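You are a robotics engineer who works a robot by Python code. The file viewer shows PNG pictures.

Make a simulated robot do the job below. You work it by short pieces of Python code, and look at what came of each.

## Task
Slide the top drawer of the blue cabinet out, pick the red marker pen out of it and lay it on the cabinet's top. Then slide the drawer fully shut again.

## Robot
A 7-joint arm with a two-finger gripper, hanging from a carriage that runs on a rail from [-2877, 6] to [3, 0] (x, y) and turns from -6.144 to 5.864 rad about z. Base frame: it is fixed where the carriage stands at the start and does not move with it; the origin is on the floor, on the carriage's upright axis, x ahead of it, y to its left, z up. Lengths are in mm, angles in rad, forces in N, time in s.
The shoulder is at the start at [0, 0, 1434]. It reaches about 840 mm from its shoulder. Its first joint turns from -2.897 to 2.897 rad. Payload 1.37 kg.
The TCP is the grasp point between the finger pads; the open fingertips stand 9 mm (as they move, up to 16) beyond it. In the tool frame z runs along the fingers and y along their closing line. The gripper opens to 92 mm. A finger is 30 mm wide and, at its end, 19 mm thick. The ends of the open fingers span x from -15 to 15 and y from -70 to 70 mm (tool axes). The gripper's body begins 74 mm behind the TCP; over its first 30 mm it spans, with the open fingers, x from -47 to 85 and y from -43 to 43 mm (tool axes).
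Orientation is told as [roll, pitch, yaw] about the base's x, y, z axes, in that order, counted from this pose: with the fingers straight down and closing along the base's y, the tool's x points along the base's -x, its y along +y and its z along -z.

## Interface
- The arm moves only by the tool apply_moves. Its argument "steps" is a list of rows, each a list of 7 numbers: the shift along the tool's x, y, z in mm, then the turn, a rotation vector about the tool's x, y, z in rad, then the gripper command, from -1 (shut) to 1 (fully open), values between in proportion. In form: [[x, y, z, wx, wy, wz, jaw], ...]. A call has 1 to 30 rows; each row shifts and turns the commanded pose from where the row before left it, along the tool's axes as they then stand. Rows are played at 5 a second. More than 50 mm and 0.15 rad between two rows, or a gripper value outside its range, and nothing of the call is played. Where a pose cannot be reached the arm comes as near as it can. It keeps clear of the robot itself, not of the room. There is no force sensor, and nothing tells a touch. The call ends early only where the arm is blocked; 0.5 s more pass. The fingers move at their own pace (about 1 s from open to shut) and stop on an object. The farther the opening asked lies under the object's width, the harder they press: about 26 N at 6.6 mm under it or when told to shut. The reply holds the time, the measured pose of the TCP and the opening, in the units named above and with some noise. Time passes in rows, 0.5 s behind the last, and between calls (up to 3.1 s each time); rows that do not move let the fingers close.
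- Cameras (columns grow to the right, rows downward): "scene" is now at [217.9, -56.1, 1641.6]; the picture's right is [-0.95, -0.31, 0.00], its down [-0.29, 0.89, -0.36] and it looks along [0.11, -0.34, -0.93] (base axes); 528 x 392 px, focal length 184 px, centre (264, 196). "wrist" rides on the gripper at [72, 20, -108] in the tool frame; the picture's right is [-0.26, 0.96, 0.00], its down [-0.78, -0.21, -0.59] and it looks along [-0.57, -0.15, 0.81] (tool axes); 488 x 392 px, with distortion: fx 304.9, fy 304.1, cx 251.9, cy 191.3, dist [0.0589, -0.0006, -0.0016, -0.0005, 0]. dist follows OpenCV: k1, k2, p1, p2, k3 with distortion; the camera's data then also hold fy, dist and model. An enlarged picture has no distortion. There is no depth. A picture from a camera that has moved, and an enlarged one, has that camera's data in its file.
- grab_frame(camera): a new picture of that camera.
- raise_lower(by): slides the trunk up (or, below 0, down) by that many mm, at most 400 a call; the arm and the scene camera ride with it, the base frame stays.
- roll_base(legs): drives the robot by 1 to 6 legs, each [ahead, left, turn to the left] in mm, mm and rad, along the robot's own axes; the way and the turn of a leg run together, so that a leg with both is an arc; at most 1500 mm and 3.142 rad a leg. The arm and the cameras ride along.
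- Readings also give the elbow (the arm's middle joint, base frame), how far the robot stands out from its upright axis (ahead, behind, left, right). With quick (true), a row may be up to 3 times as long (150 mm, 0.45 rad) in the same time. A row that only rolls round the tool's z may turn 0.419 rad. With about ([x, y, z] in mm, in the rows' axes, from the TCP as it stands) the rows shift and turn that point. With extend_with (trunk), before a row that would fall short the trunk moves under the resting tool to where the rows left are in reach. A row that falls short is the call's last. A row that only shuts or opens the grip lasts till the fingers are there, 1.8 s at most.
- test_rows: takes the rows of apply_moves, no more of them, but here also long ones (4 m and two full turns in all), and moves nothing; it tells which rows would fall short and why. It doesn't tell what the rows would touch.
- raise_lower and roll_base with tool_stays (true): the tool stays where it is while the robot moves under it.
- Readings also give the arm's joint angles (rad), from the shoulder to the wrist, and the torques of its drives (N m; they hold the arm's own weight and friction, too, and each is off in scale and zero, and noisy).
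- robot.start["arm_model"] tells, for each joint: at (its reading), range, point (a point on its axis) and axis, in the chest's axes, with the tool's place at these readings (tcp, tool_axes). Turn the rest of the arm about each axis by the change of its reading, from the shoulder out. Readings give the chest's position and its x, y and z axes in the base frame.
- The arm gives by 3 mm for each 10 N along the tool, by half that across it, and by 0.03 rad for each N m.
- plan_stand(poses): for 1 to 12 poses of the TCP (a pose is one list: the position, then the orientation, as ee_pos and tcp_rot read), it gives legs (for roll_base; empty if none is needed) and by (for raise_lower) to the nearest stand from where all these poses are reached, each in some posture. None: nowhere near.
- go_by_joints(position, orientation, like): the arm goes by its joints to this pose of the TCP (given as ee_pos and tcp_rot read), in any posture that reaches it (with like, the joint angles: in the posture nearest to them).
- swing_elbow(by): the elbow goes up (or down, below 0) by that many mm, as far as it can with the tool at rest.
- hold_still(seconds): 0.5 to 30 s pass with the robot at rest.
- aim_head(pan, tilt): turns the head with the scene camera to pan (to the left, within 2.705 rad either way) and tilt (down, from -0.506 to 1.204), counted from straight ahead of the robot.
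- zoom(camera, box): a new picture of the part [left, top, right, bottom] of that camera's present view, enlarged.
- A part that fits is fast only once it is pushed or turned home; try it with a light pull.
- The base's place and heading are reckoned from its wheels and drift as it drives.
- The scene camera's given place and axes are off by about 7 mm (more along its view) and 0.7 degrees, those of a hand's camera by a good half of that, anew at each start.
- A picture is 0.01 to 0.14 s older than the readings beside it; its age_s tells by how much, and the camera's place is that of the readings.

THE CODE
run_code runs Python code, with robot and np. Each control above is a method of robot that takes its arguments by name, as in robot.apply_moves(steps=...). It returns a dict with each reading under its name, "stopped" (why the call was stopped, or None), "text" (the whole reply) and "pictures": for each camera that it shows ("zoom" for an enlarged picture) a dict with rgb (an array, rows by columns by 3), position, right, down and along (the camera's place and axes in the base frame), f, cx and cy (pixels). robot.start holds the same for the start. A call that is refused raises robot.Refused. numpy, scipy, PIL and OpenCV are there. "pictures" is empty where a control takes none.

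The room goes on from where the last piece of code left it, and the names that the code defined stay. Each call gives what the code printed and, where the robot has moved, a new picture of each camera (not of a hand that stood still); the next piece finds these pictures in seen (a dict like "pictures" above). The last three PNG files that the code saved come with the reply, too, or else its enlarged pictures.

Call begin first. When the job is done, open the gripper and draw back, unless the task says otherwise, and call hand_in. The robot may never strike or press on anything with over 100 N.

Request:
begin()

```text
The code runs in /workdir/runs/start0.
time_s: 0.0
ee_pos: [277.7, -260.4, 1009.6]
tcp_rot: [0.0, 0.001, 0.0]
grip_width: 91.3
joint angles: [0.593, 0.082, 0.251, 1.669, 0.0, -2.004, -0.593]
joint torques: [0.07, 10.7, 10.23, 6.8, -0.86, 0.05, -0.16]
elbow: [79.2, -53.6, 1143.1]
trunk travel left (down, up): [-473.0, 187.0]
robot x, y, heading: [0.0, -0.7, 0.003]
stands out: [362.0, 94.0, 94.0, 332.0]
chest position: [-1.1, -0.2, 1433.9]
chest axes: [[1.0, 0.0, 0.0], [0.0, 1.0, 0.0], [0.0, 0.0, 1.0]]
head pan, tilt: [-1.26, 1.201]
at 0 s; pictures: scene, wrist
```

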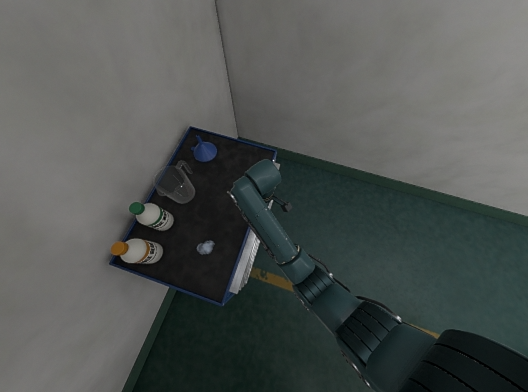

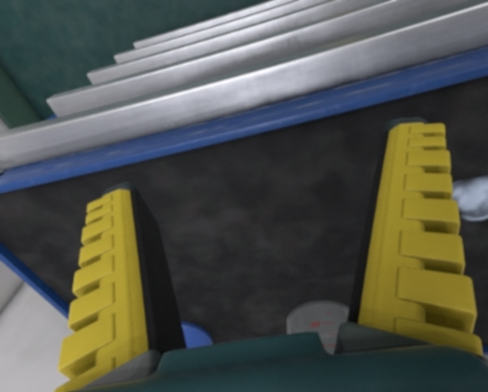

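```python
import json
s=robot.start
for k,v in s.items():
    if k not in('pictures','text'): print(k,v)
for c,p in s['pictures'].items():
    print(c,{k:v for k,v in p.items() if k!='rgb'})
z=robot.zoom(camera='scene',box=[90,110,330,320])
print({k:v for k,v in z['pictures']['zoom'].items() if k!='rgb'}, z['pictures']['zoom']['rgb'].shape)
```

```text
stopped None
time_s 0.0
ee_pos [277.7, -260.4, 1009.6]
tcp_rot [0.0, 0.001, 0.0]
grip_width 91.3
joint angles [0.593, 0.082, 0.251, 1.669, 0.0, -2.004, -0.593]
joint torques [0.07, 10.7, 10.23, 6.8, -0.86, 0.05, -0.16]
elbow [79.2, -53.6, 1143.1]
trunk travel left (down, up) [-473.0, 187.0]
robot x, y, heading [0.0, -0.7, 0.003]
stands out [362.0, 94.0, 94.0, 332.0]
chest position [-1.1, -0.2, 1433.9]
chest axes [[1.0, 0.0, 0.0], [0.0, 1.0, 0.0], [0.0, 0.0, 1.0]]
head pan, tilt [-1.26, 1.201]
arm_model {'at': [0.59411, 0.08273, 0.25133, 1.66906, 0.0, -2.00294, -0.59394], 'range': [[-2.86234, 2.86234], [-1.15192, 2.16421], [-0.45379, 1.65806], [0.03491, 2.56563], [-2.86234, 2.86234], [-2.00713, 2.00713], [-3.00197, 3.00197]], 'point': [[0.0, 0.0, 98.3], [0.0, 0.0, 0.0], [10.7, -7.2, -155.3], [80.5, -54.3, -291.1], [162.8, -109.9, -283.9], [278.0, -260.6, -200.9], [278.0, -260.6, -270.9]], 'axis': [[0.0, 0.0, -1.0], [-0.5597, -0.8287, 0.0], [-0.5597, -0.8287, 0.0], [-0.5597, -0.8287, 0.0], [0.7525, -0.5083, 0.4189], [-0.5598, -0.8287, 0.0001], [0.0, -0.0001, -1.0]], 'slides': [False, False, False, False, False, False, False], 'tcp': [278.0, -260.7, -423.9], 'tool_axes': [[-1.0, 0.0001, 0.0], [0.0001, 1.0, -0.0001], [0.0, -0.0001, -1.0]]}
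scene {'position': array([ 217.9,  -56.1, 1641.6]), 'right': array([-0.952 , -0.3062,  0.    ]), 'down': array([-0.2854,  0.8873, -0.3624]), 'along': array([ 0.111, -0.345, -0.932]), 'f': 184.2, 'cx': 264.0, 'cy': 196.0, 'age_s': 0.019}
wrist {'position': array([ 205.9, -240.1, 1116.6]), 'right': array([2.614e-01, 9.652e-01, 3.000e-04]), 'down': array([ 0.7797, -0.2113,  0.5894]), 'along': array([ 0.569 , -0.1538, -0.8078]), 'f': 304.9, 'cx': 251.9, 'cy': 191.3, 'fy': 304.1, 'dist': array([ 0.0589, -0.0006, -0.0016, -0.0005,  0.    ]), 'model': 'radial', 'age_s': 0.033}
{'position': array([ 217.9,  -56.1, 1641.6]), 'right': array([-0.952 , -0.3062,  0.    ]), 'down': array([-0.2854,  0.8873, -0.3624]), 'along': array([ 0.111, -0.345, -0.932]), 'f': 343.8, 'cx': 364.8, 'cy': 160.5, 'age_s': 0.019} (392, 528, 3)
at 0 s; pictures: 002_zoom.png
```

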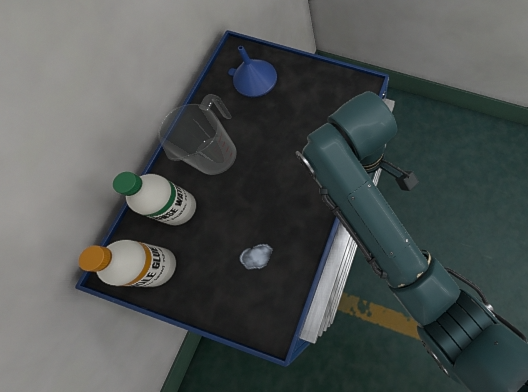

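```python
import cv2
from PIL import Image
from scipy.spatial.transform import Rotation as Rot
def ray(p,u,v):
    fx=p['f'];fy=p.get('fy',fx)
    if 'dist' in p and p['dist'] is not None:
        K=np.array([[fx,0,p['cx']],[0,fy,p['cy']],[0,0,1]])
        x,y=cv2.undistortPoints(np.array([[[u,v]]],float),K,np.array(p['dist'],float))[0,0]
    else: x=(u-p['cx'])/fx;y=(v-p['cy'])/fy
    d=np.array(p['right'])*x+np.array(p['down'])*y+np.array(p['along'])
    return np.array(p['position'],float),d/np.linalg.norm(d)
def onplane(p,u,v,val,ax=2):
    o,d=ray(p,u,v);return o+d*(val-o[ax])/d[ax]
def tri(obs):
    A=np.zeros((3,3));b=np.zeros(3);R=[]
    for p,u,v in obs:
        o,d=ray(p,u,v);M=np.eye(3)-np.outer(d,d);A+=M;b+=M@o;R.append((o,M))
    X=np.linalg.solve(A,b)
    return X,[round(float(np.linalg.norm(M@(X-o))),1) for o,M in R]
def proj(p,X):
    d=np.array(X,float)-p['position'];x=d@p['right']/(d@p['along']);y=d@p['down']/(d@p['along'])
    if 'dist' in p and p['dist'] is not None:
        k1,k2,p1,p2,k3=p['dist'];r2=x*x+y*y;k=1+k1*r2+k2*r2*r2+k3*r2**3
        x,y=x*k+2*p1*x*y+p2*(r2+2*x*x),y*k+p1*(r2+2*y*y)+2*p2*x*y
    return np.array([p['f']*x+p['cx'],p.get('fy',p['f'])*y+p['cy']])
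def save(p,name,sc=2):
    im=Image.fromarray(np.asarray(p['rgb']).astype(np.uint8));im.resize((im.width*sc,im.height*sc),Image.LANCZOS).save(name)
def show(r):
    for k in ['stopped','time_s','ee_pos','tcp_rot','grip_width','joint angles','joint torques','elbow','trunk travel left (down, up)','robot x, y, heading','chest position']:
        print(k,r.get(k))
np.set_printoptions(precision=3,suppress=True)
Z0=z['pictures']['zoom'];S0=s['pictures']['scene'];W0=s['pictures']['wrist']
ims=[]
for pan,tilt in [(0,1.2),(1.3,0.9),(2.7,0.8),(-2.7,0.8)]:
    r=robot.aim_head(pan=pan,tilt=tilt)
    print(r['pictures'].keys())
    p=r['pictures'].get('scene') or robot.grab_frame(camera='scene')['pictures']['scene']
    ims.append(p)
    print(p['position'],p['along'])
Image.fromarray(np.vstack([np.hstack([ims[0]['rgb'],ims[1]['rgb']]),np.hstack([ims[2]['rgb'],ims[3]['rgb']])])).save('look.png')
```

```text
dict_keys([])
[ 258.7    0.  1641.6] [ 0.362  0.    -0.932]
dict_keys([])
[ 221.4   77.6 1662.6] [ 0.167  0.599 -0.783]
dict_keys([])
[ 121.7   36.9 1671.1] [-0.63   0.298 -0.717]
dict_keys([])
[ 121.7  -36.9 1671.1] [-0.631 -0.298 -0.716]
at 10 s; pictures: scene, wrist, look.png
```

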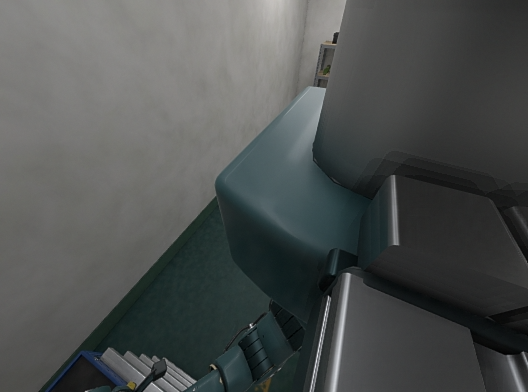

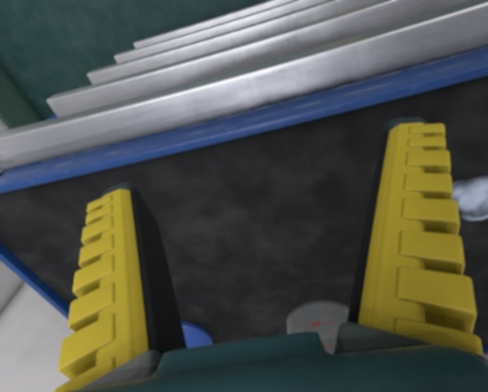

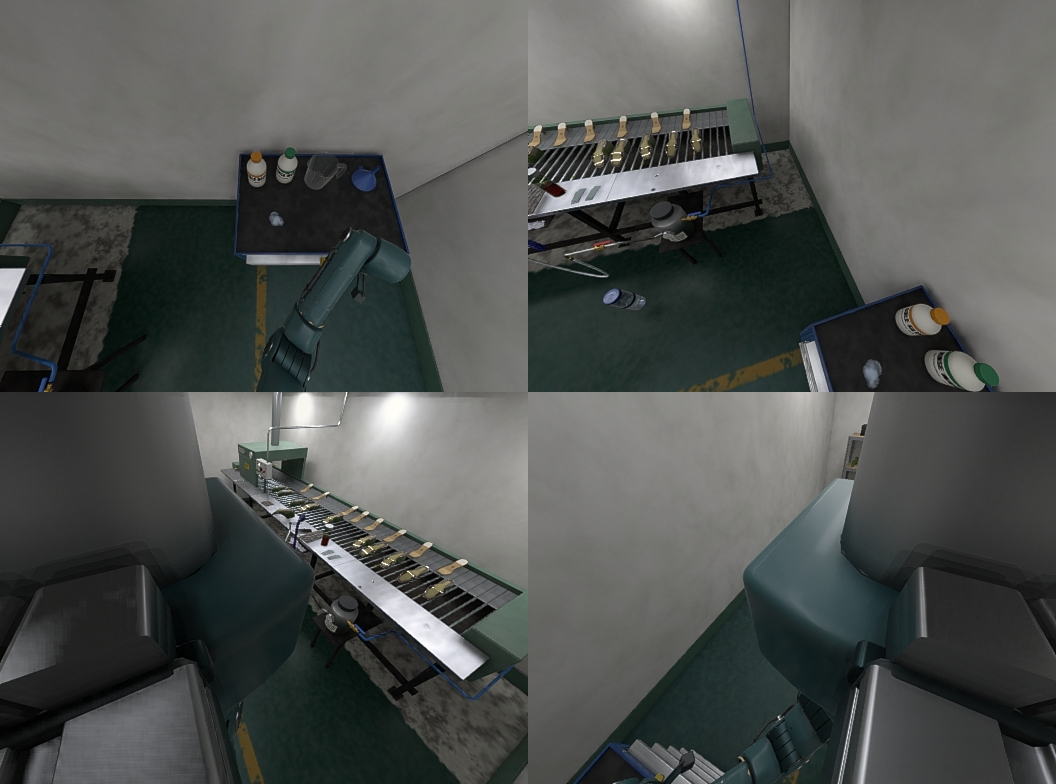

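```python
SA=ims[0]
r=robot.aim_head(pan=-0.3,tilt=0.9)
r=robot.roll_base(legs=[[-500,0,0]]);show(r)
SB=robot.grab_frame(camera='scene')['pictures']['scene']
WB=robot.grab_frame(camera='wrist')['pictures']['wrist']
save(SA,'SA.png');save(SB,'SB.png')
```

```text
stopped None
time_s 15.9
ee_pos [-222.3, -258.8, 1009.7]
tcp_rot [0.0, -0.002, 0.004]
grip_width 91.3
joint angles [0.593, 0.082, 0.251, 1.669, 0.0, -2.002, -0.593]
joint torques [0.1, 11.11, 10.1, 6.87, -0.9, 0.01, -0.05]
elbow [-422.4, -52.1, 1144.8]
trunk travel left (down, up) [-473.0, 187.0]
robot x, y, heading [-503.7, 2.7, -0.002]
chest position [-501.1, 1.1, 1434.4]
at 16 s; pictures: scene, wrist, SA.png, SB.png
```

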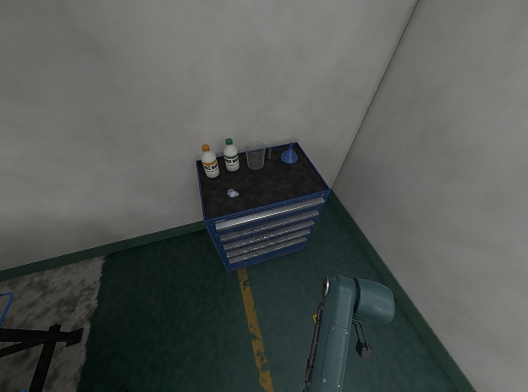

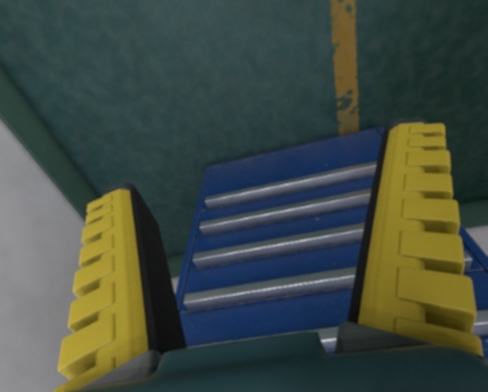

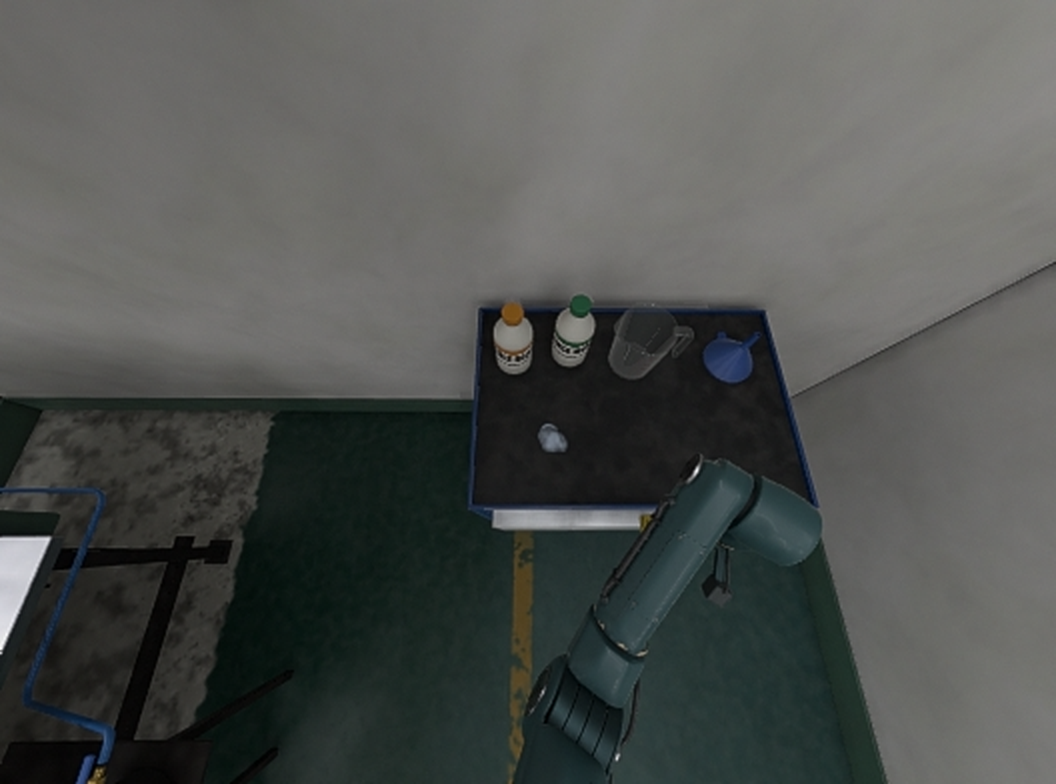

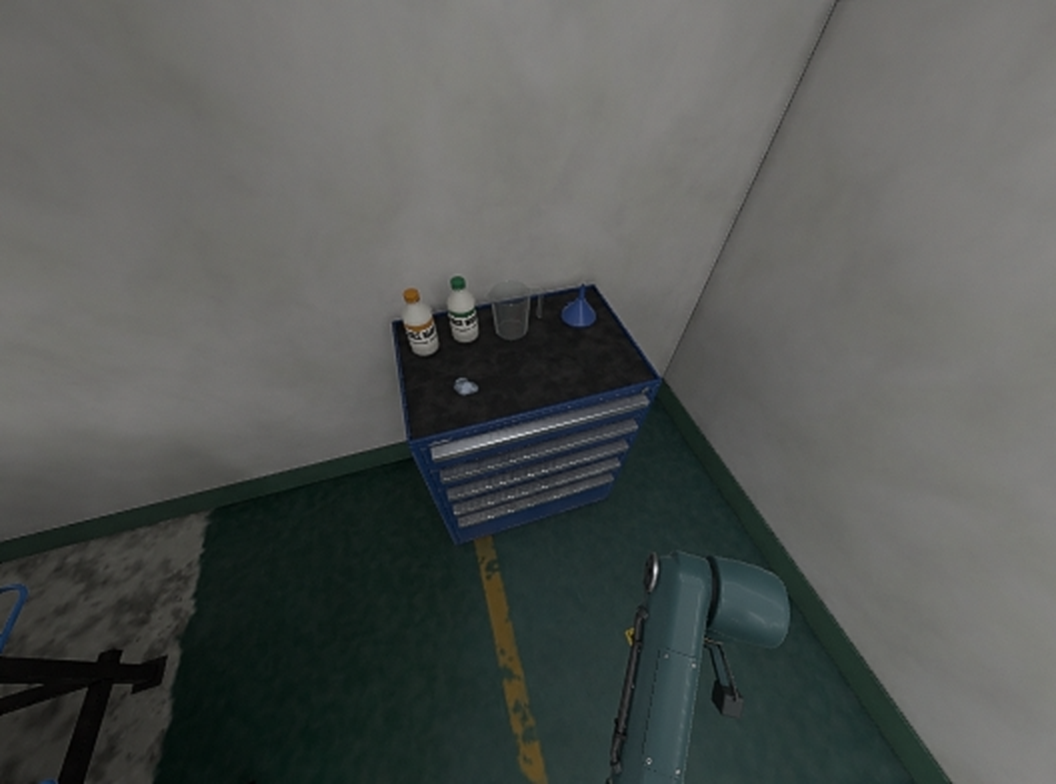

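```python
for nm,a,b in [('FL',(470,508),(409,441)),('FR',(817,505),(662,379)),('BL',(480,309),(393,323)),('BR',(765,311),(595,286)),('rag',(552,438),(465,386))]:
    print(nm,tri([(SA,a[0]/2,a[1]/2),(SB,b[0]/2,b[1]/2)]))
ZB=robot.zoom(camera='scene',box=[190,160,350,280])['pictures']['zoom']
ZB1=robot.zoom(camera='scene',box=[195,195,275,255])['pictures']['zoom']
ZB2=robot.zoom(camera='scene',box=[270,175,350,235])['pictures']['zoom']
save(ZB,'a.png');save(ZB1,'b.png');save(ZB2,'c.png')
```

```text
FL (array([308.845, 117.002, 879.239]), [2.2, 2.2])
FR (array([ 316.708, -589.794,  858.957]), [1.1, 1.1])
BL (array([780.125, 122.315, 867.097]), [3.2, 3.2])
BR (array([ 775.789, -584.029,  864.077]), [2.0, 2.0])
rag (array([454.467, -49.062, 863.597]), [2.6, 2.6])
at 16 s; pictures: a.png, b.png, c.png
```

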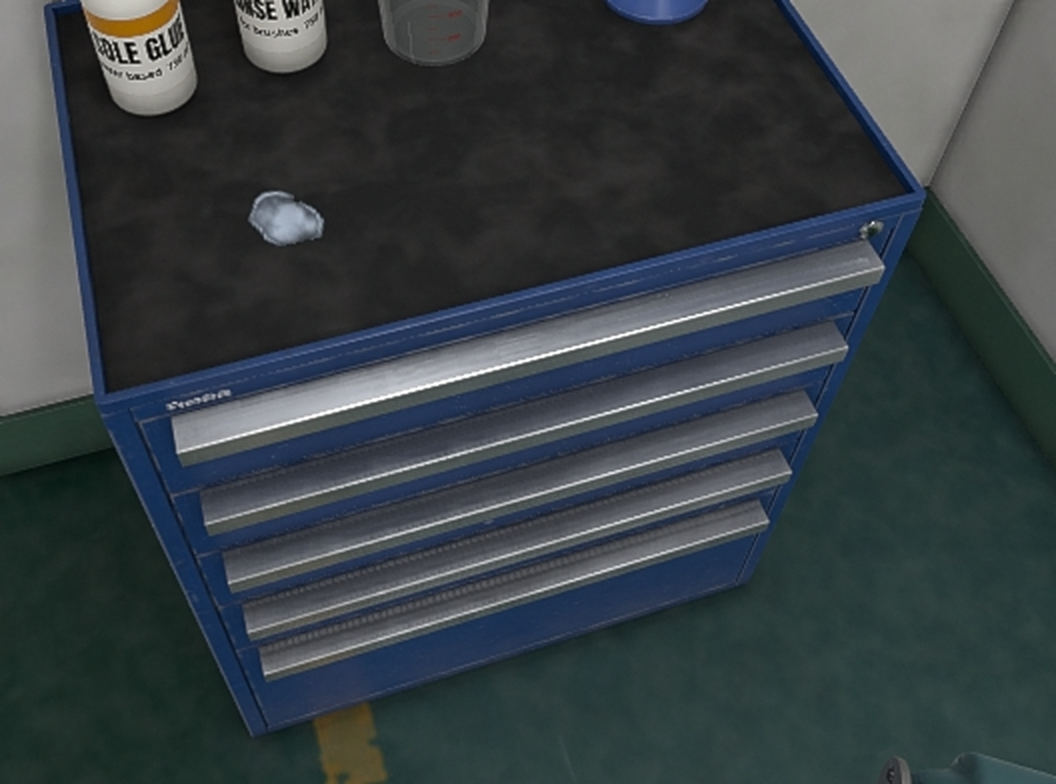

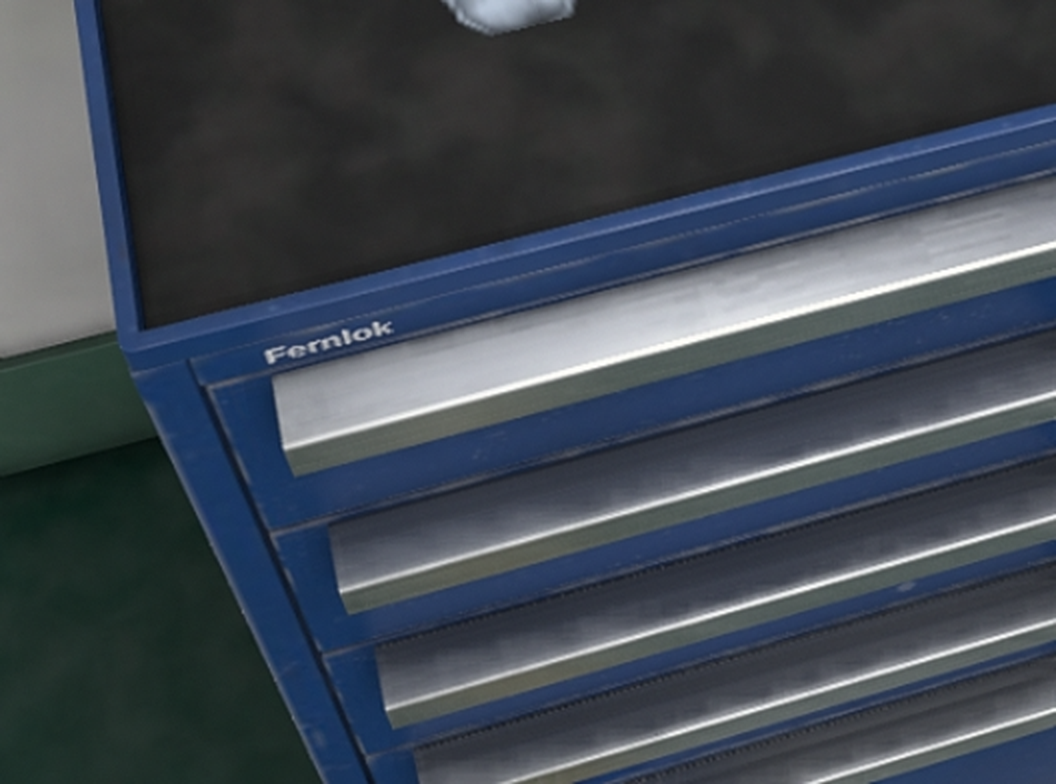

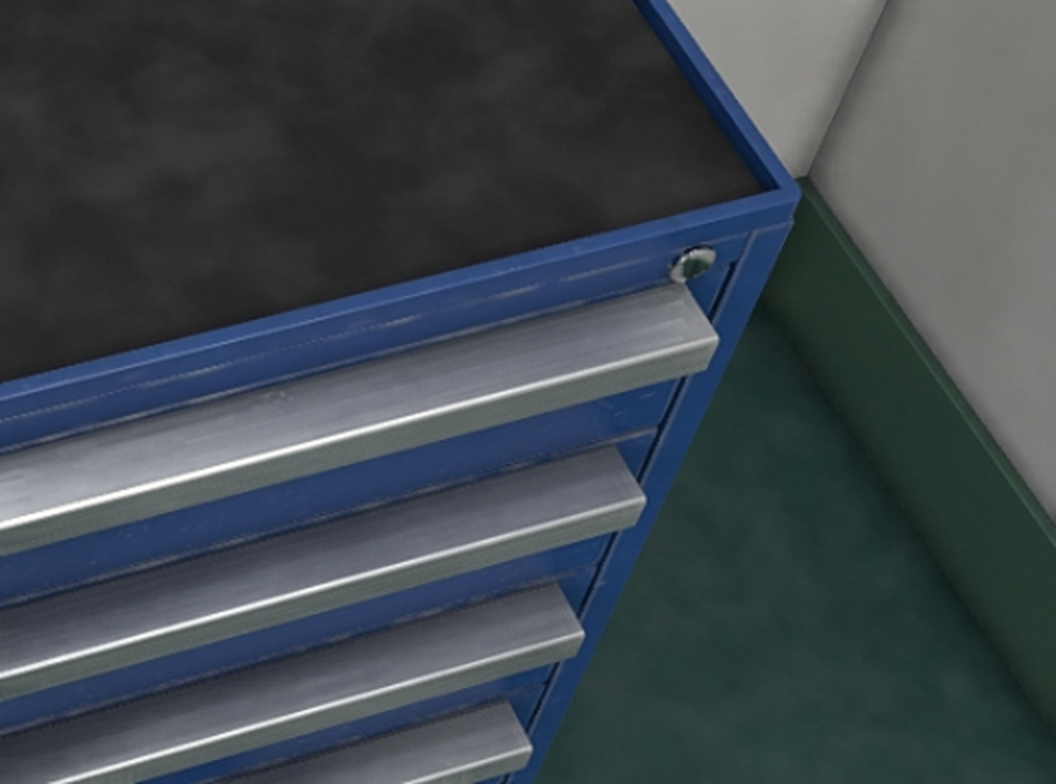

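```python
print(tri([(SA,492.5/2,527/2),(ZB1,285/2,450/2)]))
for nm,uv in [('FL',(130,350)),('hTopBack',(273,377)),('hFrontTop',(285,450)),('hFrontBot',(296,476)),('2 back',(329,526)),('2 front',(340,592)),('2 bot',(350,614)),('drawer TL',(213,388)),('drawer BL',(272,530))]:
    print(nm,[onplane(ZB1,uv[0]/2,uv[1]/2,x,0) for x in (275,312)])
r=robot.raise_lower(by=-300);show(r)
r=robot.aim_head(pan=-0.3,tilt=0.7)
SC=robot.grab_frame(camera='scene')['pictures']['scene']
def zoomat(X,w=80,cam='scene',ref=None):
    ref=ref or robot.grab_frame(camera=cam)['pictures'][cam]
    u,v=proj(ref,X);h=w*ref['rgb'].shape[0]/ref['rgb'].shape[1]
    H,W=ref['rgb'].shape[:2]
    l=min(max(u-w/2,0),W-w);t=min(max(v-h/2,0),H-h)
    return robot.zoom(camera=cam,box=[int(l),int(t),int(l+w),int(t+h)])['pictures']['zoom']
ZC1=zoomat([300,20,800],88,ref=SC);ZC2=zoomat([300,-500,800],88,ref=SC)
save(ZC1,'a.png');save(ZC2,'b.png')
```

```text
(array([274.659,  75.275, 825.387]), [1.4, 1.4])
FL [array([275.   , 112.667, 918.71 ]), array([312.   , 122.646, 863.622])]
hTopBack [array([275.   ,  70.443, 877.953]), array([312.   ,  77.295, 819.847])]
hFrontTop [array([275.   ,  76.722, 824.828]), array([312.   ,  84.039, 762.788])]
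hFrontBot [array([275.   ,  76.714, 803.381]), array([312.   ,  84.031, 739.753])]
2 back [array([275.   ,  72.332, 757.3  ]), array([312.   ,  79.325, 690.26 ])]
2 front [array([275.   ,  78.634, 698.727]), array([312.   ,  86.093, 627.35 ])]
2 bot [array([275.   ,  78.388, 676.4  ]), array([312.   ,  85.829, 603.37 ])]
drawer TL [array([275.   ,  91.897, 880.912]), array([312.   , 100.338, 823.025])]
drawer BL [array([275.   ,  93.773, 766.456]), array([312.   , 102.353, 700.095])]
stopped None
time_s 20.2
ee_pos [-222.1, -259.1, 711.8]
tcp_rot [0.0, -0.002, 0.004]
grip_width 91.3
joint angles [0.595, 0.087, 0.244, 1.674, 0.0, -2.005, -0.593]
joint torques [0.37, 11.06, 9.82, 6.61, -0.82, 0.1, -0.08]
elbow [-423.4, -53.7, 840.7]
trunk travel left (down, up) [-173.0, 487.0]
robot x, y, heading [-504.2, 2.7, -0.002]
chest position [-502.6, 1.1, 1132.9]
at 21 s; pictures: scene, wrist, a.png, b.png
```

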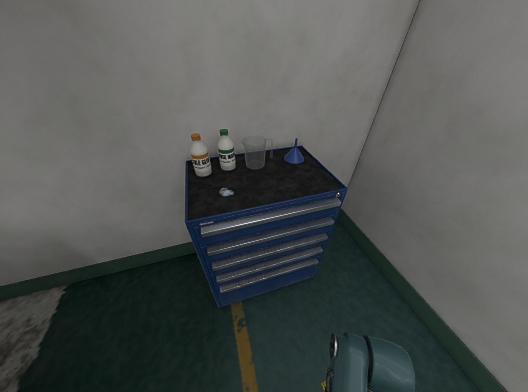

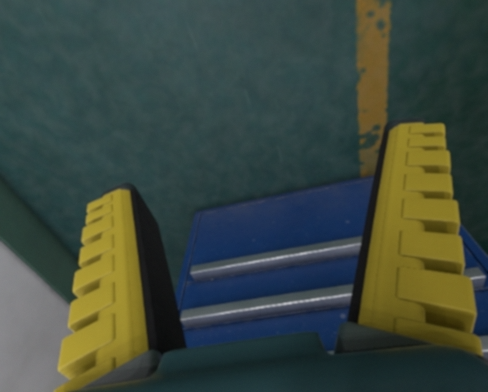

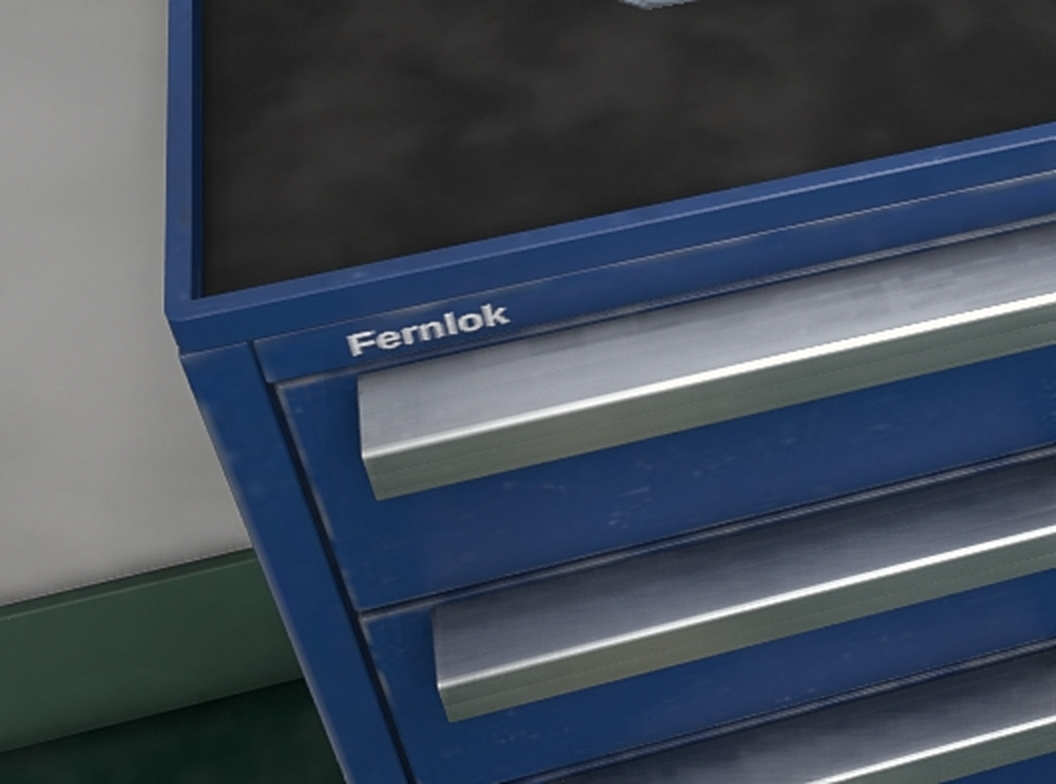

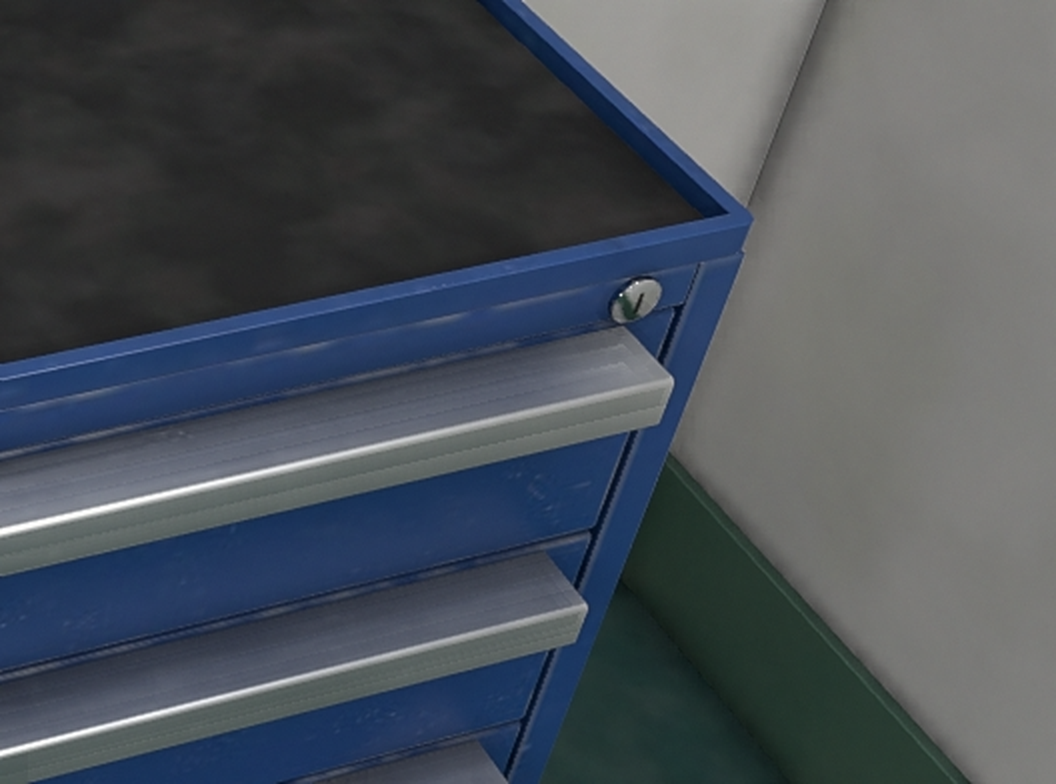

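```python
for nm,a,b in [('FL',(118,345),(165,316)),('hback',(273,377),(359,378)),('hfront',(285,450),(363,457)),('hbot',(296,476),(378,500)),('dTL',(213,388),(280,386)),('dBL',(272,530),(358,612))]:
    print(nm,tri([(ZB1,a[0]/2,a[1]/2),(ZC1,b[0]/2,b[1]/2)]))
for nm,a,b in [('FR',(800,192),(752,218)),('hback',(682,284),(623,326)),('hfront',(719,337),(673,381)),('hbot',(706,368),(658,423))]:
    print(nm,tri([(ZB2,a[0]/2,a[1]/2),(ZC2,b[0]/2,b[1]/2)]))
R0=np.diag([-1.,1,-1])
def rpy2R(rpy): return Rot.from_euler('xyz',rpy).as_matrix()@R0
def R2rpy(R): return Rot.from_matrix(R@R0).as_euler('xyz')
def mkR(zv,yv):
    zv=np.array(zv,float);zv/=np.linalg.norm(zv);yv=np.array(yv,float);yv-=zv*(yv@zv);yv/=np.linalg.norm(yv)
    return np.column_stack([np.cross(yv,zv),yv,zv])
AM=s['arm_model']
def fk(q,chest=None,heading=0):
    # returns joint points, tcp, R in base frame
    pts=[np.array(p,float) for p in AM['point']];axs=[np.array(a,float) for a in AM['axis']]
    tcp=np.array(AM['tcp'],float);R=np.array(AM['tool_axes'],float).T
    for i in range(7):
        M=Rot.from_rotvec(axs[i]/np.linalg.norm(axs[i])*(q[i]-AM['at'][i])).as_matrix();c=pts[i]
        for j in range(i+1,7): pts[j]=c+M@(pts[j]-c);axs[j]=M@axs[j]
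        tcp=c+M@(tcp-c);R=M@R
    H=Rot.from_euler('z',heading).as_matrix();c=np.zeros(3) if chest is None else np.array(chest)
    return [c+H@p for p in pts],c+H@tcp,H@R
from scipy.optimize import least_squares
lo=np.array(AM['range'])[:,0];hi=np.array(AM['range'])[:,1]
def ik(P,R,chest,q0,heading=0,w=3):
    def f(q):
        _,t,Rr=fk(q,chest,heading)
        return np.r_[t-P,300*Rot.from_matrix(Rr@R.T).as_rotvec(),w*(q-q0)]
    o=least_squares(f,np.clip(q0,lo+0.02,hi-0.02),bounds=(lo+0.01,hi-0.01))
    return o.x,np.linalg.norm(o.fun[:6])
print(fk(r['joint angles'],r['chest position'])[1],r['ee_pos'])
for yv in ([0,0,1],[0,0,-1]):
    Rg=mkR([1,0,0],yv);print(yv,Rg[:,0],R2rpy(Rg))
    for P in ([290,-100,815],[290,-230,815],[0,-230,815]):
      for ch in ([-500,0,1133],[-400,0,1200],[-300,0,1250]):
        q,e=ik(np.array(P,float),Rg,ch,np.array([0.4,0.3,0.4,1.0,0,0,0]));print(P,ch,q,round(e,1))
```

```text
FL (array([326.201, 127.99 , 848.609]), [1.7, 1.7])
hback (array([319.652,  77.024, 808.331]), [1.7, 1.7])
hfront (array([284.777,  77.011, 808.994]), [1.6, 1.6])
hbot (array([285.739,  77.195, 785.486]), [1.6, 1.6])
dTL (array([317.225, 100.286, 815.31 ]), [1.2, 1.2])
dBL (array([320.437, 103.126, 685.477]), [1.2, 1.2])
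FR (array([ 315.595, -590.666,  858.314]), [1.4, 1.4])
hback (array([ 307.607, -538.322,  822.586]), [1.2, 1.2])
hfront (array([ 280.063, -543.661,  816.133]), [1.4, 1.4])
hbot (array([ 278.272, -541.949,  796.105]), [1.4, 1.4])
[-224.902 -259.768  709.324] [-222.8, -258.9, 710.0]
[0, 0, 1] [0. 1. 0.] [ 1.571  0.    -1.571]
[290, -100, 815] [-500, 0, 1133] [ 0.219  1.039 -0.218  0.604  1.998 -0.235 -0.448] 35.3
[290, -100, 815] [-400, 0, 1200] [ 0.292  0.705 -0.142  0.756  2.258 -0.382 -0.724] 1.2
[290, -100, 815] [-300, 0, 1250] [ 0.338  0.251 -0.018  1.157  2.039 -0.382 -0.499] 0.5
[290, -230, 815] [-500, 0, 1133] [ 0.391  1.096 -0.219  0.558  1.755 -0.356 -0.221] 63.0
[290, -230, 815] [-400, 0, 1200] [ 0.507  0.923 -0.217  0.55   2.045 -0.558 -0.561] 24.0
[290, -230, 815] [-300, 0, 1250] [ 0.618  0.566 -0.088  0.759  2.001 -0.691 -0.538] 0.6
[0, -230, 815] [-500, 0, 1133] [ 0.643 -0.134  0.406  1.533  1.27  -0.679  0.379] 0.1
[0, -230, 815] [-400, 0, 1200] [ 0.907 -0.294  0.325  1.589  1.532 -0.907  0.063] 0.1
[0, -230, 815] [-300, 0, 1250] [ 1.258 -0.382  0.313  1.51   1.613 -1.26  -0.136] 0.1
[0, 0, -1] [ 0. -1.  0.] [-1.571  0.     1.571]
[290, -100, 815] [-500, 0, 1133] [ 0.051  1.076 -0.219  0.321 -0.078  0.35  -1.499] 43.8
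[290, -100, 815] [-400, 0, 1200] [ 0.085  0.859 -0.192  0.329 -0.154  0.578 -1.442] 2.4
[290, -100, 815] [-300, 0, 1250] [ 0.112  0.259  0.079  0.767 -0.246  0.477 -1.351] 0.1
[290, -230, 815] [-500, 0, 1133] [ 0.269  1.11  -0.22   0.227 -0.52   0.439 -1.109] 75.0
[290, -230, 815] [-400, 0, 1200] [ 0.341  0.942 -0.219  0.23  -0.537  0.646 -1.141] 34.4
[290, -230, 815] [-300, 0, 1250] [ 0.442  0.764 -0.206  0.239 -0.593  0.861 -1.16 ] 4.3
[0, -230, 815] [-500, 0, 1133] [ 0.654 -0.119  0.477  1.029 -1.337  0.676 -0.296] 0.1
[0, -230, 815] [-400, 0, 1200] [ 0.854 -0.239  0.309  1.144 -1.274  0.908 -0.46 ] 0.1
[0, -230, 815] [-300, 0, 1250] [ 1.199 -0.278  0.194  1.123 -1.375  1.252 -0.564] 0.1
at 21 s; pictures: none, as the robot has not moved
```

```python
r=robot.raise_lower(by=110)
Rg=mkR([1,0,0],[0,0,1])
q,e=ik(np.array([30.,-60,800]),Rg,r['chest position'],np.array([0.3,-0.1,0.4,1.5,1.3,-0.5,0.3]));print(q,e)
r=robot.go_by_joints(position=[30,-60,800],orientation=list(map(float,R2rpy(Rg))),like=list(map(float,q)));show(r)
```

```text
[ 0.282  0.004  0.033  1.374  2.07  -0.323 -0.522] 0.33006444121361556
stopped None
time_s 26.1
ee_pos [29.5, -61.2, 799.1]
tcp_rot [1.569, 0.002, -1.569]
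grip_width 91.3
joint angles [0.29, 0.028, -0.023, 1.412, 2.049, -0.328, -0.499]
joint torques [0.43, 8.68, 9.17, 8.14, 0.88, -0.52, -0.1]
elbow [-466.5, -10.3, 932.6]
trunk travel left (down, up) [-283.0, 377.0]
robot x, y, heading [-504.2, 2.7, -0.002]
chest position [-503.5, -0.3, 1244.1]
at 26 s; pictures: scene, wrist
```

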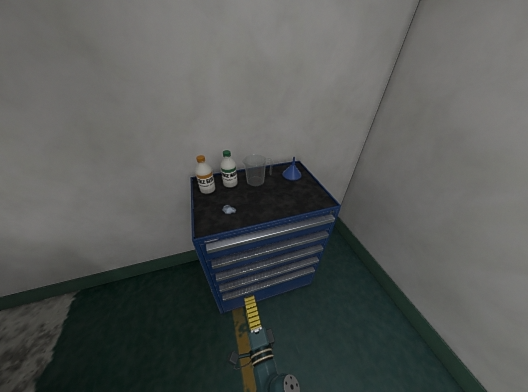

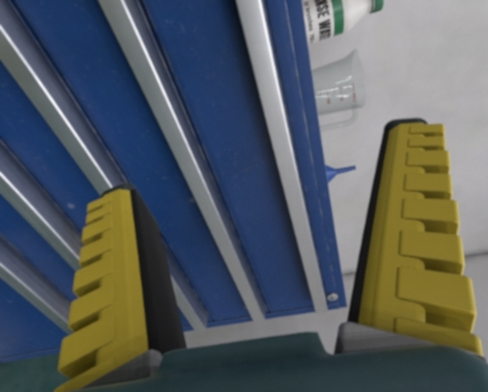

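```python
last=r
jaw=1.0
def cur():
    return np.array(last['ee_pos'],float),rpy2R(last['tcp_rot'])
def rows_to(P,R,step=30,rstep=0.1,j=None,frm=None):
    p0,R0_=frm or cur();P=np.array(P,float);R=R0_ if R is None else R
    rv=Rot.from_matrix(R0_.T@R).as_rotvec()
    n=max(1,int(np.ceil(max(np.linalg.norm(P-p0)/step,np.linalg.norm(rv)/rstep))))
    rows=[];Rc=R0_
    for i in range(n):
        rows.append([float(x) for x in np.r_[Rc.T@((P-p0)/n),rv/n,jaw if j is None else j]])
        Rc=Rc@Rot.from_rotvec(rv/n).as_matrix()
    return rows
def play(rows,**kw):
    global last
    for i in range(0,len(rows),30):
        last=robot.apply_moves(steps=rows[i:i+30],**kw)
        if last['stopped']: print('STOPPED',last['stopped']);break
    return last
def goto(P,R=None,step=30,rstep=0.1,**kw):
    r=play(rows_to(P,R,step,rstep),**kw)
    print('t',r['time_s'],'pos',r['ee_pos'],'rot',r['tcp_rot'],'w',r['grip_width'],'q',r['joint angles'],'tau',r['joint torques'])
    return r
def grab(c='wrist'): return robot.grab_frame(camera=c)['pictures'][c]
WC=grab()
print(robot.test_rows(steps=rows_to([160,130,790],Rg))['text'])
goto([160,130,790],Rg)
WD=grab()
ZD=zoomat([297,77,805],120,'wrist',WD);save(ZD,'a.png');save(WD,'b.png')
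```

```text
would fall short: row 4, 5, 6, 7, 8 (row 4: joint 5 at its end (1 is at the shoulder); short by 14.0 mm and 0.0 rad; the last pose is in reach with the trunk moved by -150.0 mm; with extend_with the robot looks for a place from which the rows are in reach)
t 27.5 pos [87.1, 23.6, 797.5] rot [1.573, 0.0, -1.569] w 91.3 q [0.101, 0.342, -0.199, 1.059, 2.868, -0.38, -1.316] tau [0.44, 12.13, 9.98, 7.91, 0.93, -1.12, -0.04]
at 28 s; pictures: scene, wrist, a.png, b.png
```

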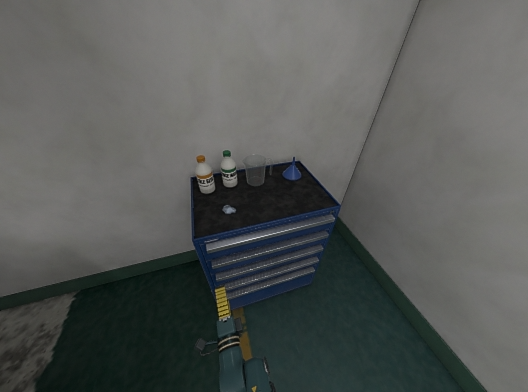

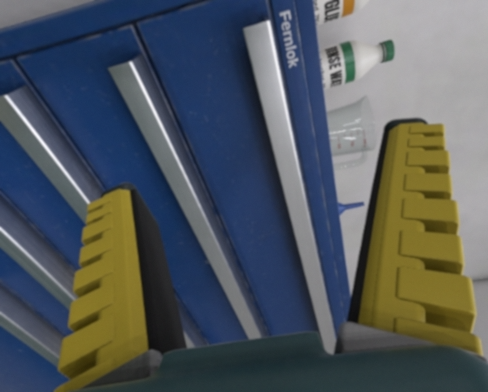

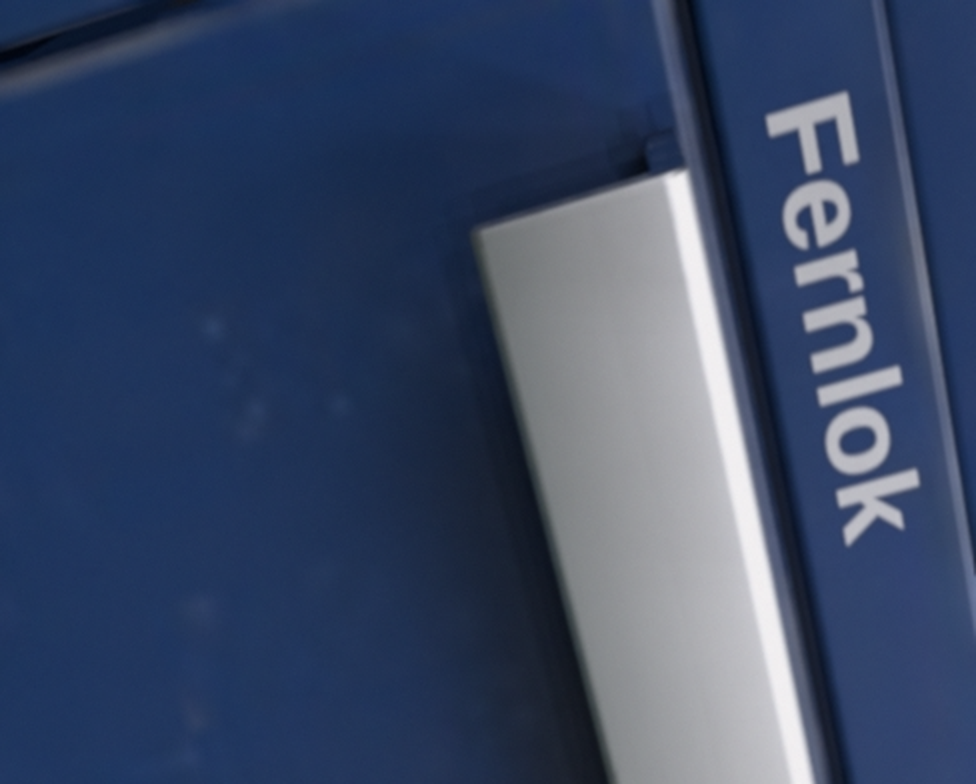

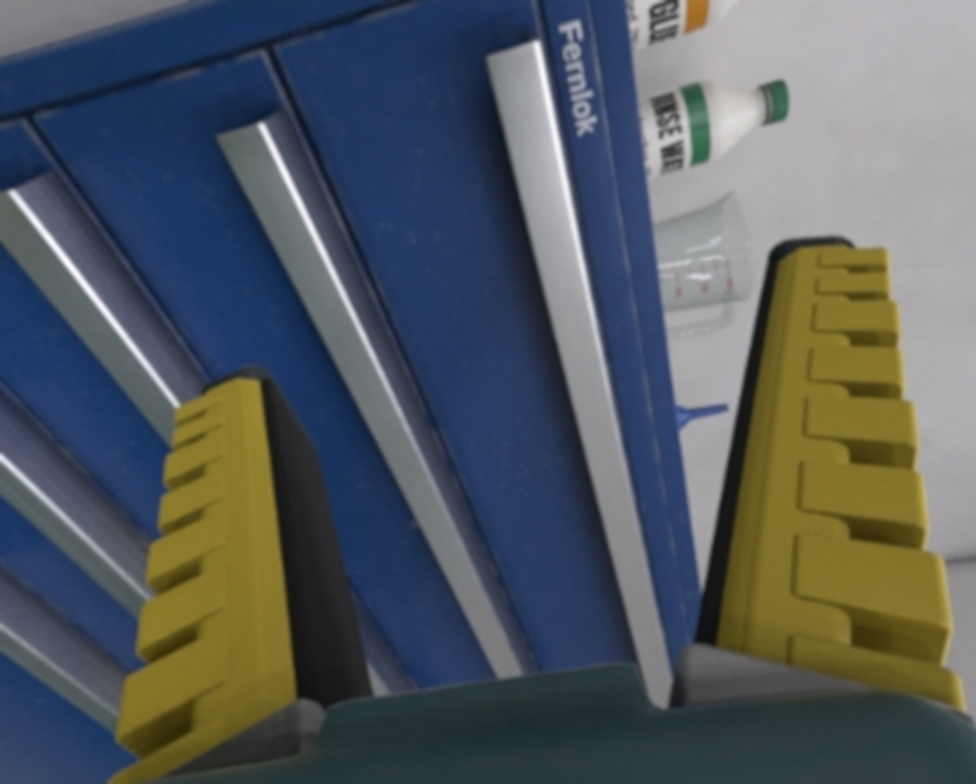

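```python
print('corner top',tri([(WD,541/2,41/2),(ZB1,285/2,450/2),(ZC1,363/2,457/2),(SA,492.5/2,527/2)]))
print('corner bot',tri([(WD,487/2,57/2),(ZB1,296/2,476/2),(ZC1,378/2,500/2)]))
q,e=ik(np.array([0.,-200,805]),Rg,last['chest position'],np.array([0.6,-0.1,0.4,1.2,-1.1,0.6,2.4]));print(q,e)
for ch in ([-350,0,1244],[-350,0,1150],[-300,0,1200]):
  qq=q
  for x in (-100,0,100,200,300):
    qq,e=ik(np.array([x,-200,805.]),Rg,ch,qq);print(ch,x,qq,round(e,1))
Rg2=mkR([1,0,0],[0,0,-1])
for ch in ([-350,0,1244],[-350,0,1150],[-300,0,1200]):
  qq=np.array([0.6,-0.1,0.4,1.2,-1.1,0.6,-0.7])
  for x in (-100,0,100,200,300):
    qq,e=ik(np.array([x,-200,805.]),Rg2,ch,qq);print(ch,x,qq,round(e,1))
```

```text
corner top (array([273.845,  70.414, 822.766]), [12.9, 6.7, 2.7, 3.8])
corner bot (array([273.689,  69.331, 800.221]), [11.6, 8.0, 3.8])
[ 0.499  0.101  0.137  0.798 -0.819  0.714  2.25 ] 0.0734022697015108
[-350, 0, 1244] -100 [ 1.41  -0.403  0.208  1.197 -1.483  1.436  2.566] 0.1
[-350, 0, 1244] 0 [ 0.912 -0.29   0.19   1.133 -1.193  1.017  2.496] 0.1
[-350, 0, 1244] 100 [ 0.607 -0.056  0.146  0.966 -0.954  0.774  2.36 ] 0.1
[-350, 0, 1244] 200 [ 0.428  0.318  0.028  0.647 -0.696  0.704  2.138] 0.1
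[-350, 0, 1244] 300 [ 0.306  0.828 -0.22   0.248 -0.438  0.72   1.897] 30.5
[-350, 0, 1150] -100 [ 1.425 -0.579  0.357  1.517 -1.53   1.43   2.864] 0.1
[-350, 0, 1150] 0 [ 0.964 -0.458  0.343  1.443 -1.405  0.984  2.849] 0.1
[-350, 0, 1150] 100 [ 0.67  -0.225  0.307  1.271 -1.304  0.699  2.798] 0.0
[-350, 0, 1150] 200 [ 0.483  0.094  0.213  1.018 -1.137  0.537  2.647] 0.1
[-350, 0, 1150] 300 [ 0.347  0.555  0.017  0.623 -0.778  0.506  2.282] 0.1
[-300, 0, 1200] -100 [ 1.701 -0.485  0.253  1.377 -1.625  1.69   2.712] 0.1
[-300, 0, 1200] 0 [ 1.155 -0.44   0.243  1.356 -1.396  1.192  2.696] 0.1
[-300, 0, 1200] 100 [ 0.766 -0.263  0.219  1.239 -1.206  0.836  2.624] 0.1
[-300, 0, 1200] 200 [ 0.532  0.013  0.158  1.025 -1.015  0.64   2.483] 0.1
[-300, 0, 1200] 300 [ 0.382  0.423  0.016  0.665 -0.729  0.594  2.208] 0.1
[-350, 0, 1244] -100 [ 1.41  -0.424  0.251  1.168 -1.483  1.436 -0.581] 0.1
[-350, 0, 1244] 0 [ 0.911 -0.308  0.23   1.106 -1.19   1.018 -0.652] 0.1
[-350, 0, 1244] 100 [ 0.606 -0.072  0.181  0.942 -0.949  0.777 -0.787] 0.1
[-350, 0, 1244] 200 [ 0.428  0.308  0.053  0.628 -0.693  0.707 -1.008] 0.1
[-350, 0, 1244] 300 [ 0.306  0.828 -0.219  0.248 -0.438  0.72  -1.245] 30.6
[-350, 0, 1150] -100 [ 1.424 -0.605  0.408  1.485 -1.529  1.43  -0.287] 0.1
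[-350, 0, 1150] 0 [ 0.962 -0.482  0.391  1.411 -1.4    0.984 -0.302] 0.1
[-350, 0, 1150] 100 [ 0.668 -0.247  0.351  1.241 -1.295  0.7   -0.354] 0.0
[-350, 0, 1150] 200 [ 0.482  0.077  0.25   0.992 -1.128  0.538 -0.505] 0.1
[-350, 0, 1150] 300 [ 0.346  0.546  0.04   0.606 -0.773  0.508 -0.865] 0.1
[-300, 0, 1200] -100 [ 1.702 -0.513  0.311  1.339 -1.626  1.689 -0.437] 0.1
[-300, 0, 1200] 0 [ 1.154 -0.467  0.299  1.32  -1.392  1.192 -0.454] 0.1
[-300, 0, 1200] 100 [ 0.765 -0.288  0.27   1.205 -1.199  0.838 -0.527] 0.1
[-300, 0, 1200] 200 [ 0.531 -0.007  0.202  0.995 -1.008  0.642 -0.667] 0.1
[-300, 0, 1200] 300 [ 0.382  0.411  0.047  0.643 -0.724  0.597 -0.939] 0.1
at 28 s; pictures: none, as the robot has not moved
```

```python
goto([20,-80,800],Rg)
q,e=ik(np.array([0.,-200,805]),Rg2,last['chest position'],np.array([0.5,0.1,0.15,0.8,-0.8,0.7,-0.9]));print(q,e)
last=robot.go_by_joints(position=[0,-200,805],orientation=list(map(float,R2rpy(Rg2))),like=list(map(float,q)));show(last)
last=robot.raise_lower(by=-80,tool_stays=True);show(last)
WE=grab();save(WE,'a.png')
```

```text
t 29.7 pos [21.9, -79.5, 800.0] rot [1.571, 0.0, -1.569] w 91.3 q [0.34, 0.014, -0.017, 1.422, 1.972, -0.372, -0.428] tau [-0.03, 9.14, 9.47, 8.03, 0.73, -0.44, -0.03]
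[ 0.499  0.099  0.145  0.791 -0.816  0.716 -0.894] 0.002279706555565875
stopped None
time_s 33.4
ee_pos [0.2, -199.7, 805.1]
tcp_rot [-1.567, 0.001, 1.573]
grip_width 91.3
joint angles [0.51, 0.225, -0.126, 0.941, -0.836, 0.714, -0.876]
joint torques [0.37, 11.38, 9.48, 7.26, -0.04, 1.19, -0.06]
elbow [-428.3, -39.3, 946.4]
trunk travel left (down, up) [-283.0, 377.0]
robot x, y, heading [-504.2, 2.7, -0.002]
chest position [-502.0, 1.4, 1247.8]
stopped None
time_s 35.2
ee_pos [0.7, -199.9, 805.4]
tcp_rot [-1.567, 0.001, 1.573]
grip_width 91.3
joint angles [0.564, 0.087, -0.035, 1.262, -1.194, 0.611, -0.454]
joint torques [0.24, 10.34, 9.21, 7.81, 0.32, 0.77, -0.13]
elbow [-452.6, -29.8, 860.2]
trunk travel left (down, up) [-207.0, 453.0]
robot x, y, heading [-504.2, 2.7, -0.002]
chest position [-503.1, 1.1, 1169.4]
at 35 s; pictures: scene, wrist, a.png
```

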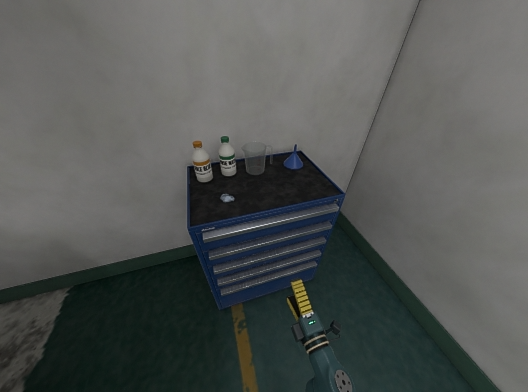

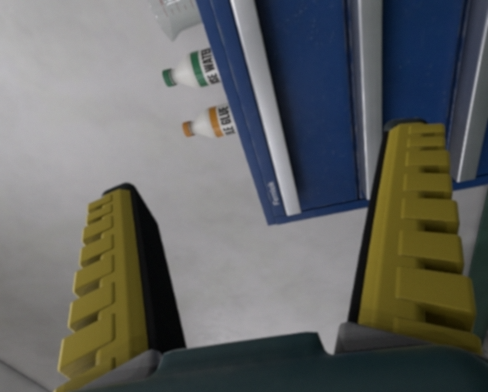

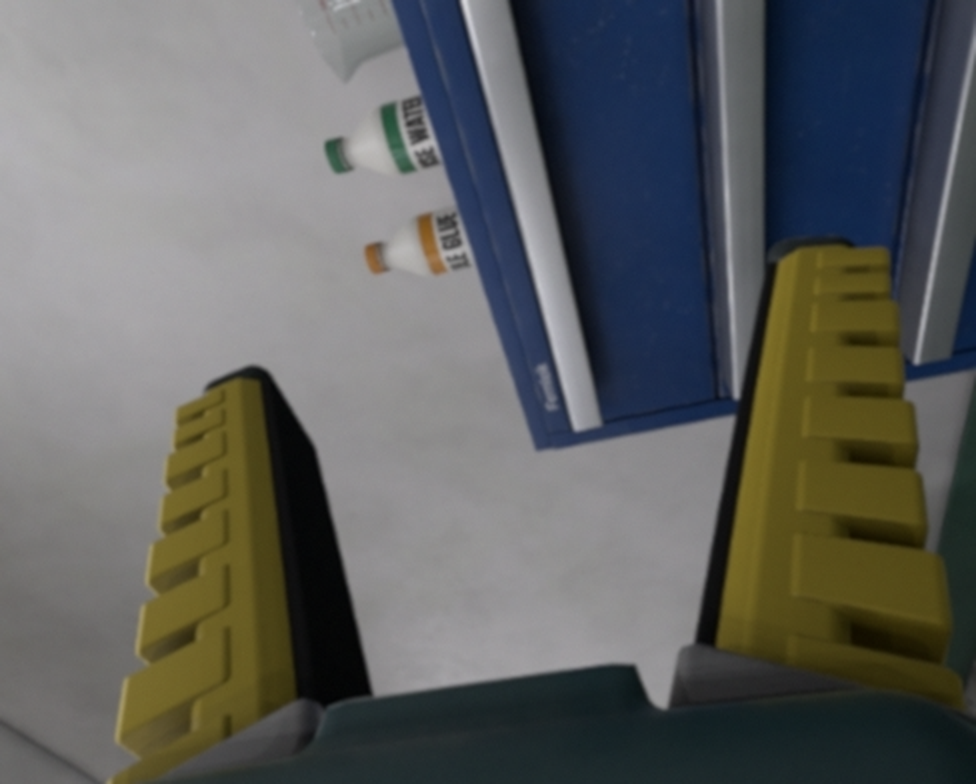

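```python
print('corner top',tri([(WD,541/2,41/2),(WE,574/2,432/2)]))
print('corner bot',tri([(WD,487/2,57/2),(WE,603/2,426/2)]))
last=robot.roll_base(legs=[[170,0,0]]);show(last)
goto([190,-210,860],Rg2);WF=grab()
goto([190,-210,760],Rg2);WG=grab()
goto([190,-210,808],Rg2);WH=grab()
save(WF,'a.png');save(WG,'b.png');save(WH,'c.png')
```

```text
corner top (array([270.097,  58.205, 817.905]), [3.0, 3.0])
corner bot (array([270.88 ,  58.464, 794.483]), [3.4, 3.4])
stopped None
time_s 37.0
ee_pos [171.0, -200.7, 805.7]
tcp_rot [-1.569, 0.0, 1.576]
grip_width 91.3
joint angles [0.562, 0.089, -0.035, 1.26, -1.19, 0.613, -0.456]
joint torques [-0.01, 10.21, 9.79, 7.91, 0.32, 0.67, -0.04]
elbow [-284.7, -30.6, 857.6]
trunk travel left (down, up) [-208.0, 452.0]
robot x, y, heading [-328.2, 1.5, 0.004]
chest position [-330.2, -0.1, 1169.0]
t 38.6 pos [189.7, -208.4, 859.3] rot [-1.566, -0.001, 1.564] w 91.3 q [0.59, 0.087, 0.059, 1.321, -1.422, 0.588, -0.18] tau [0.11, 10.92, 9.9, 8.48, 0.62, 0.33, -0.12]
t 39.8 pos [191.0, -213.0, 760.2] rot [-1.576, 0.002, 1.578] w 91.3 q [0.527, 0.255, -0.117, 1.0, -0.944, 0.675, -0.747] tau [-0.23, 11.32, 9.99, 7.63, 0.08, 0.91, -0.03]
t 40.6 pos [189.5, -208.6, 806.9] rot [-1.571, 0.003, 1.565] w 91.3 q [0.546, 0.143, -0.026, 1.189, -1.159, 0.593, -0.487] tau [0.54, 11.49, 10.06, 7.69, 0.36, 0.8, -0.11]
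at 41 s; pictures: scene, wrist, a.png, b.png, c.png
```

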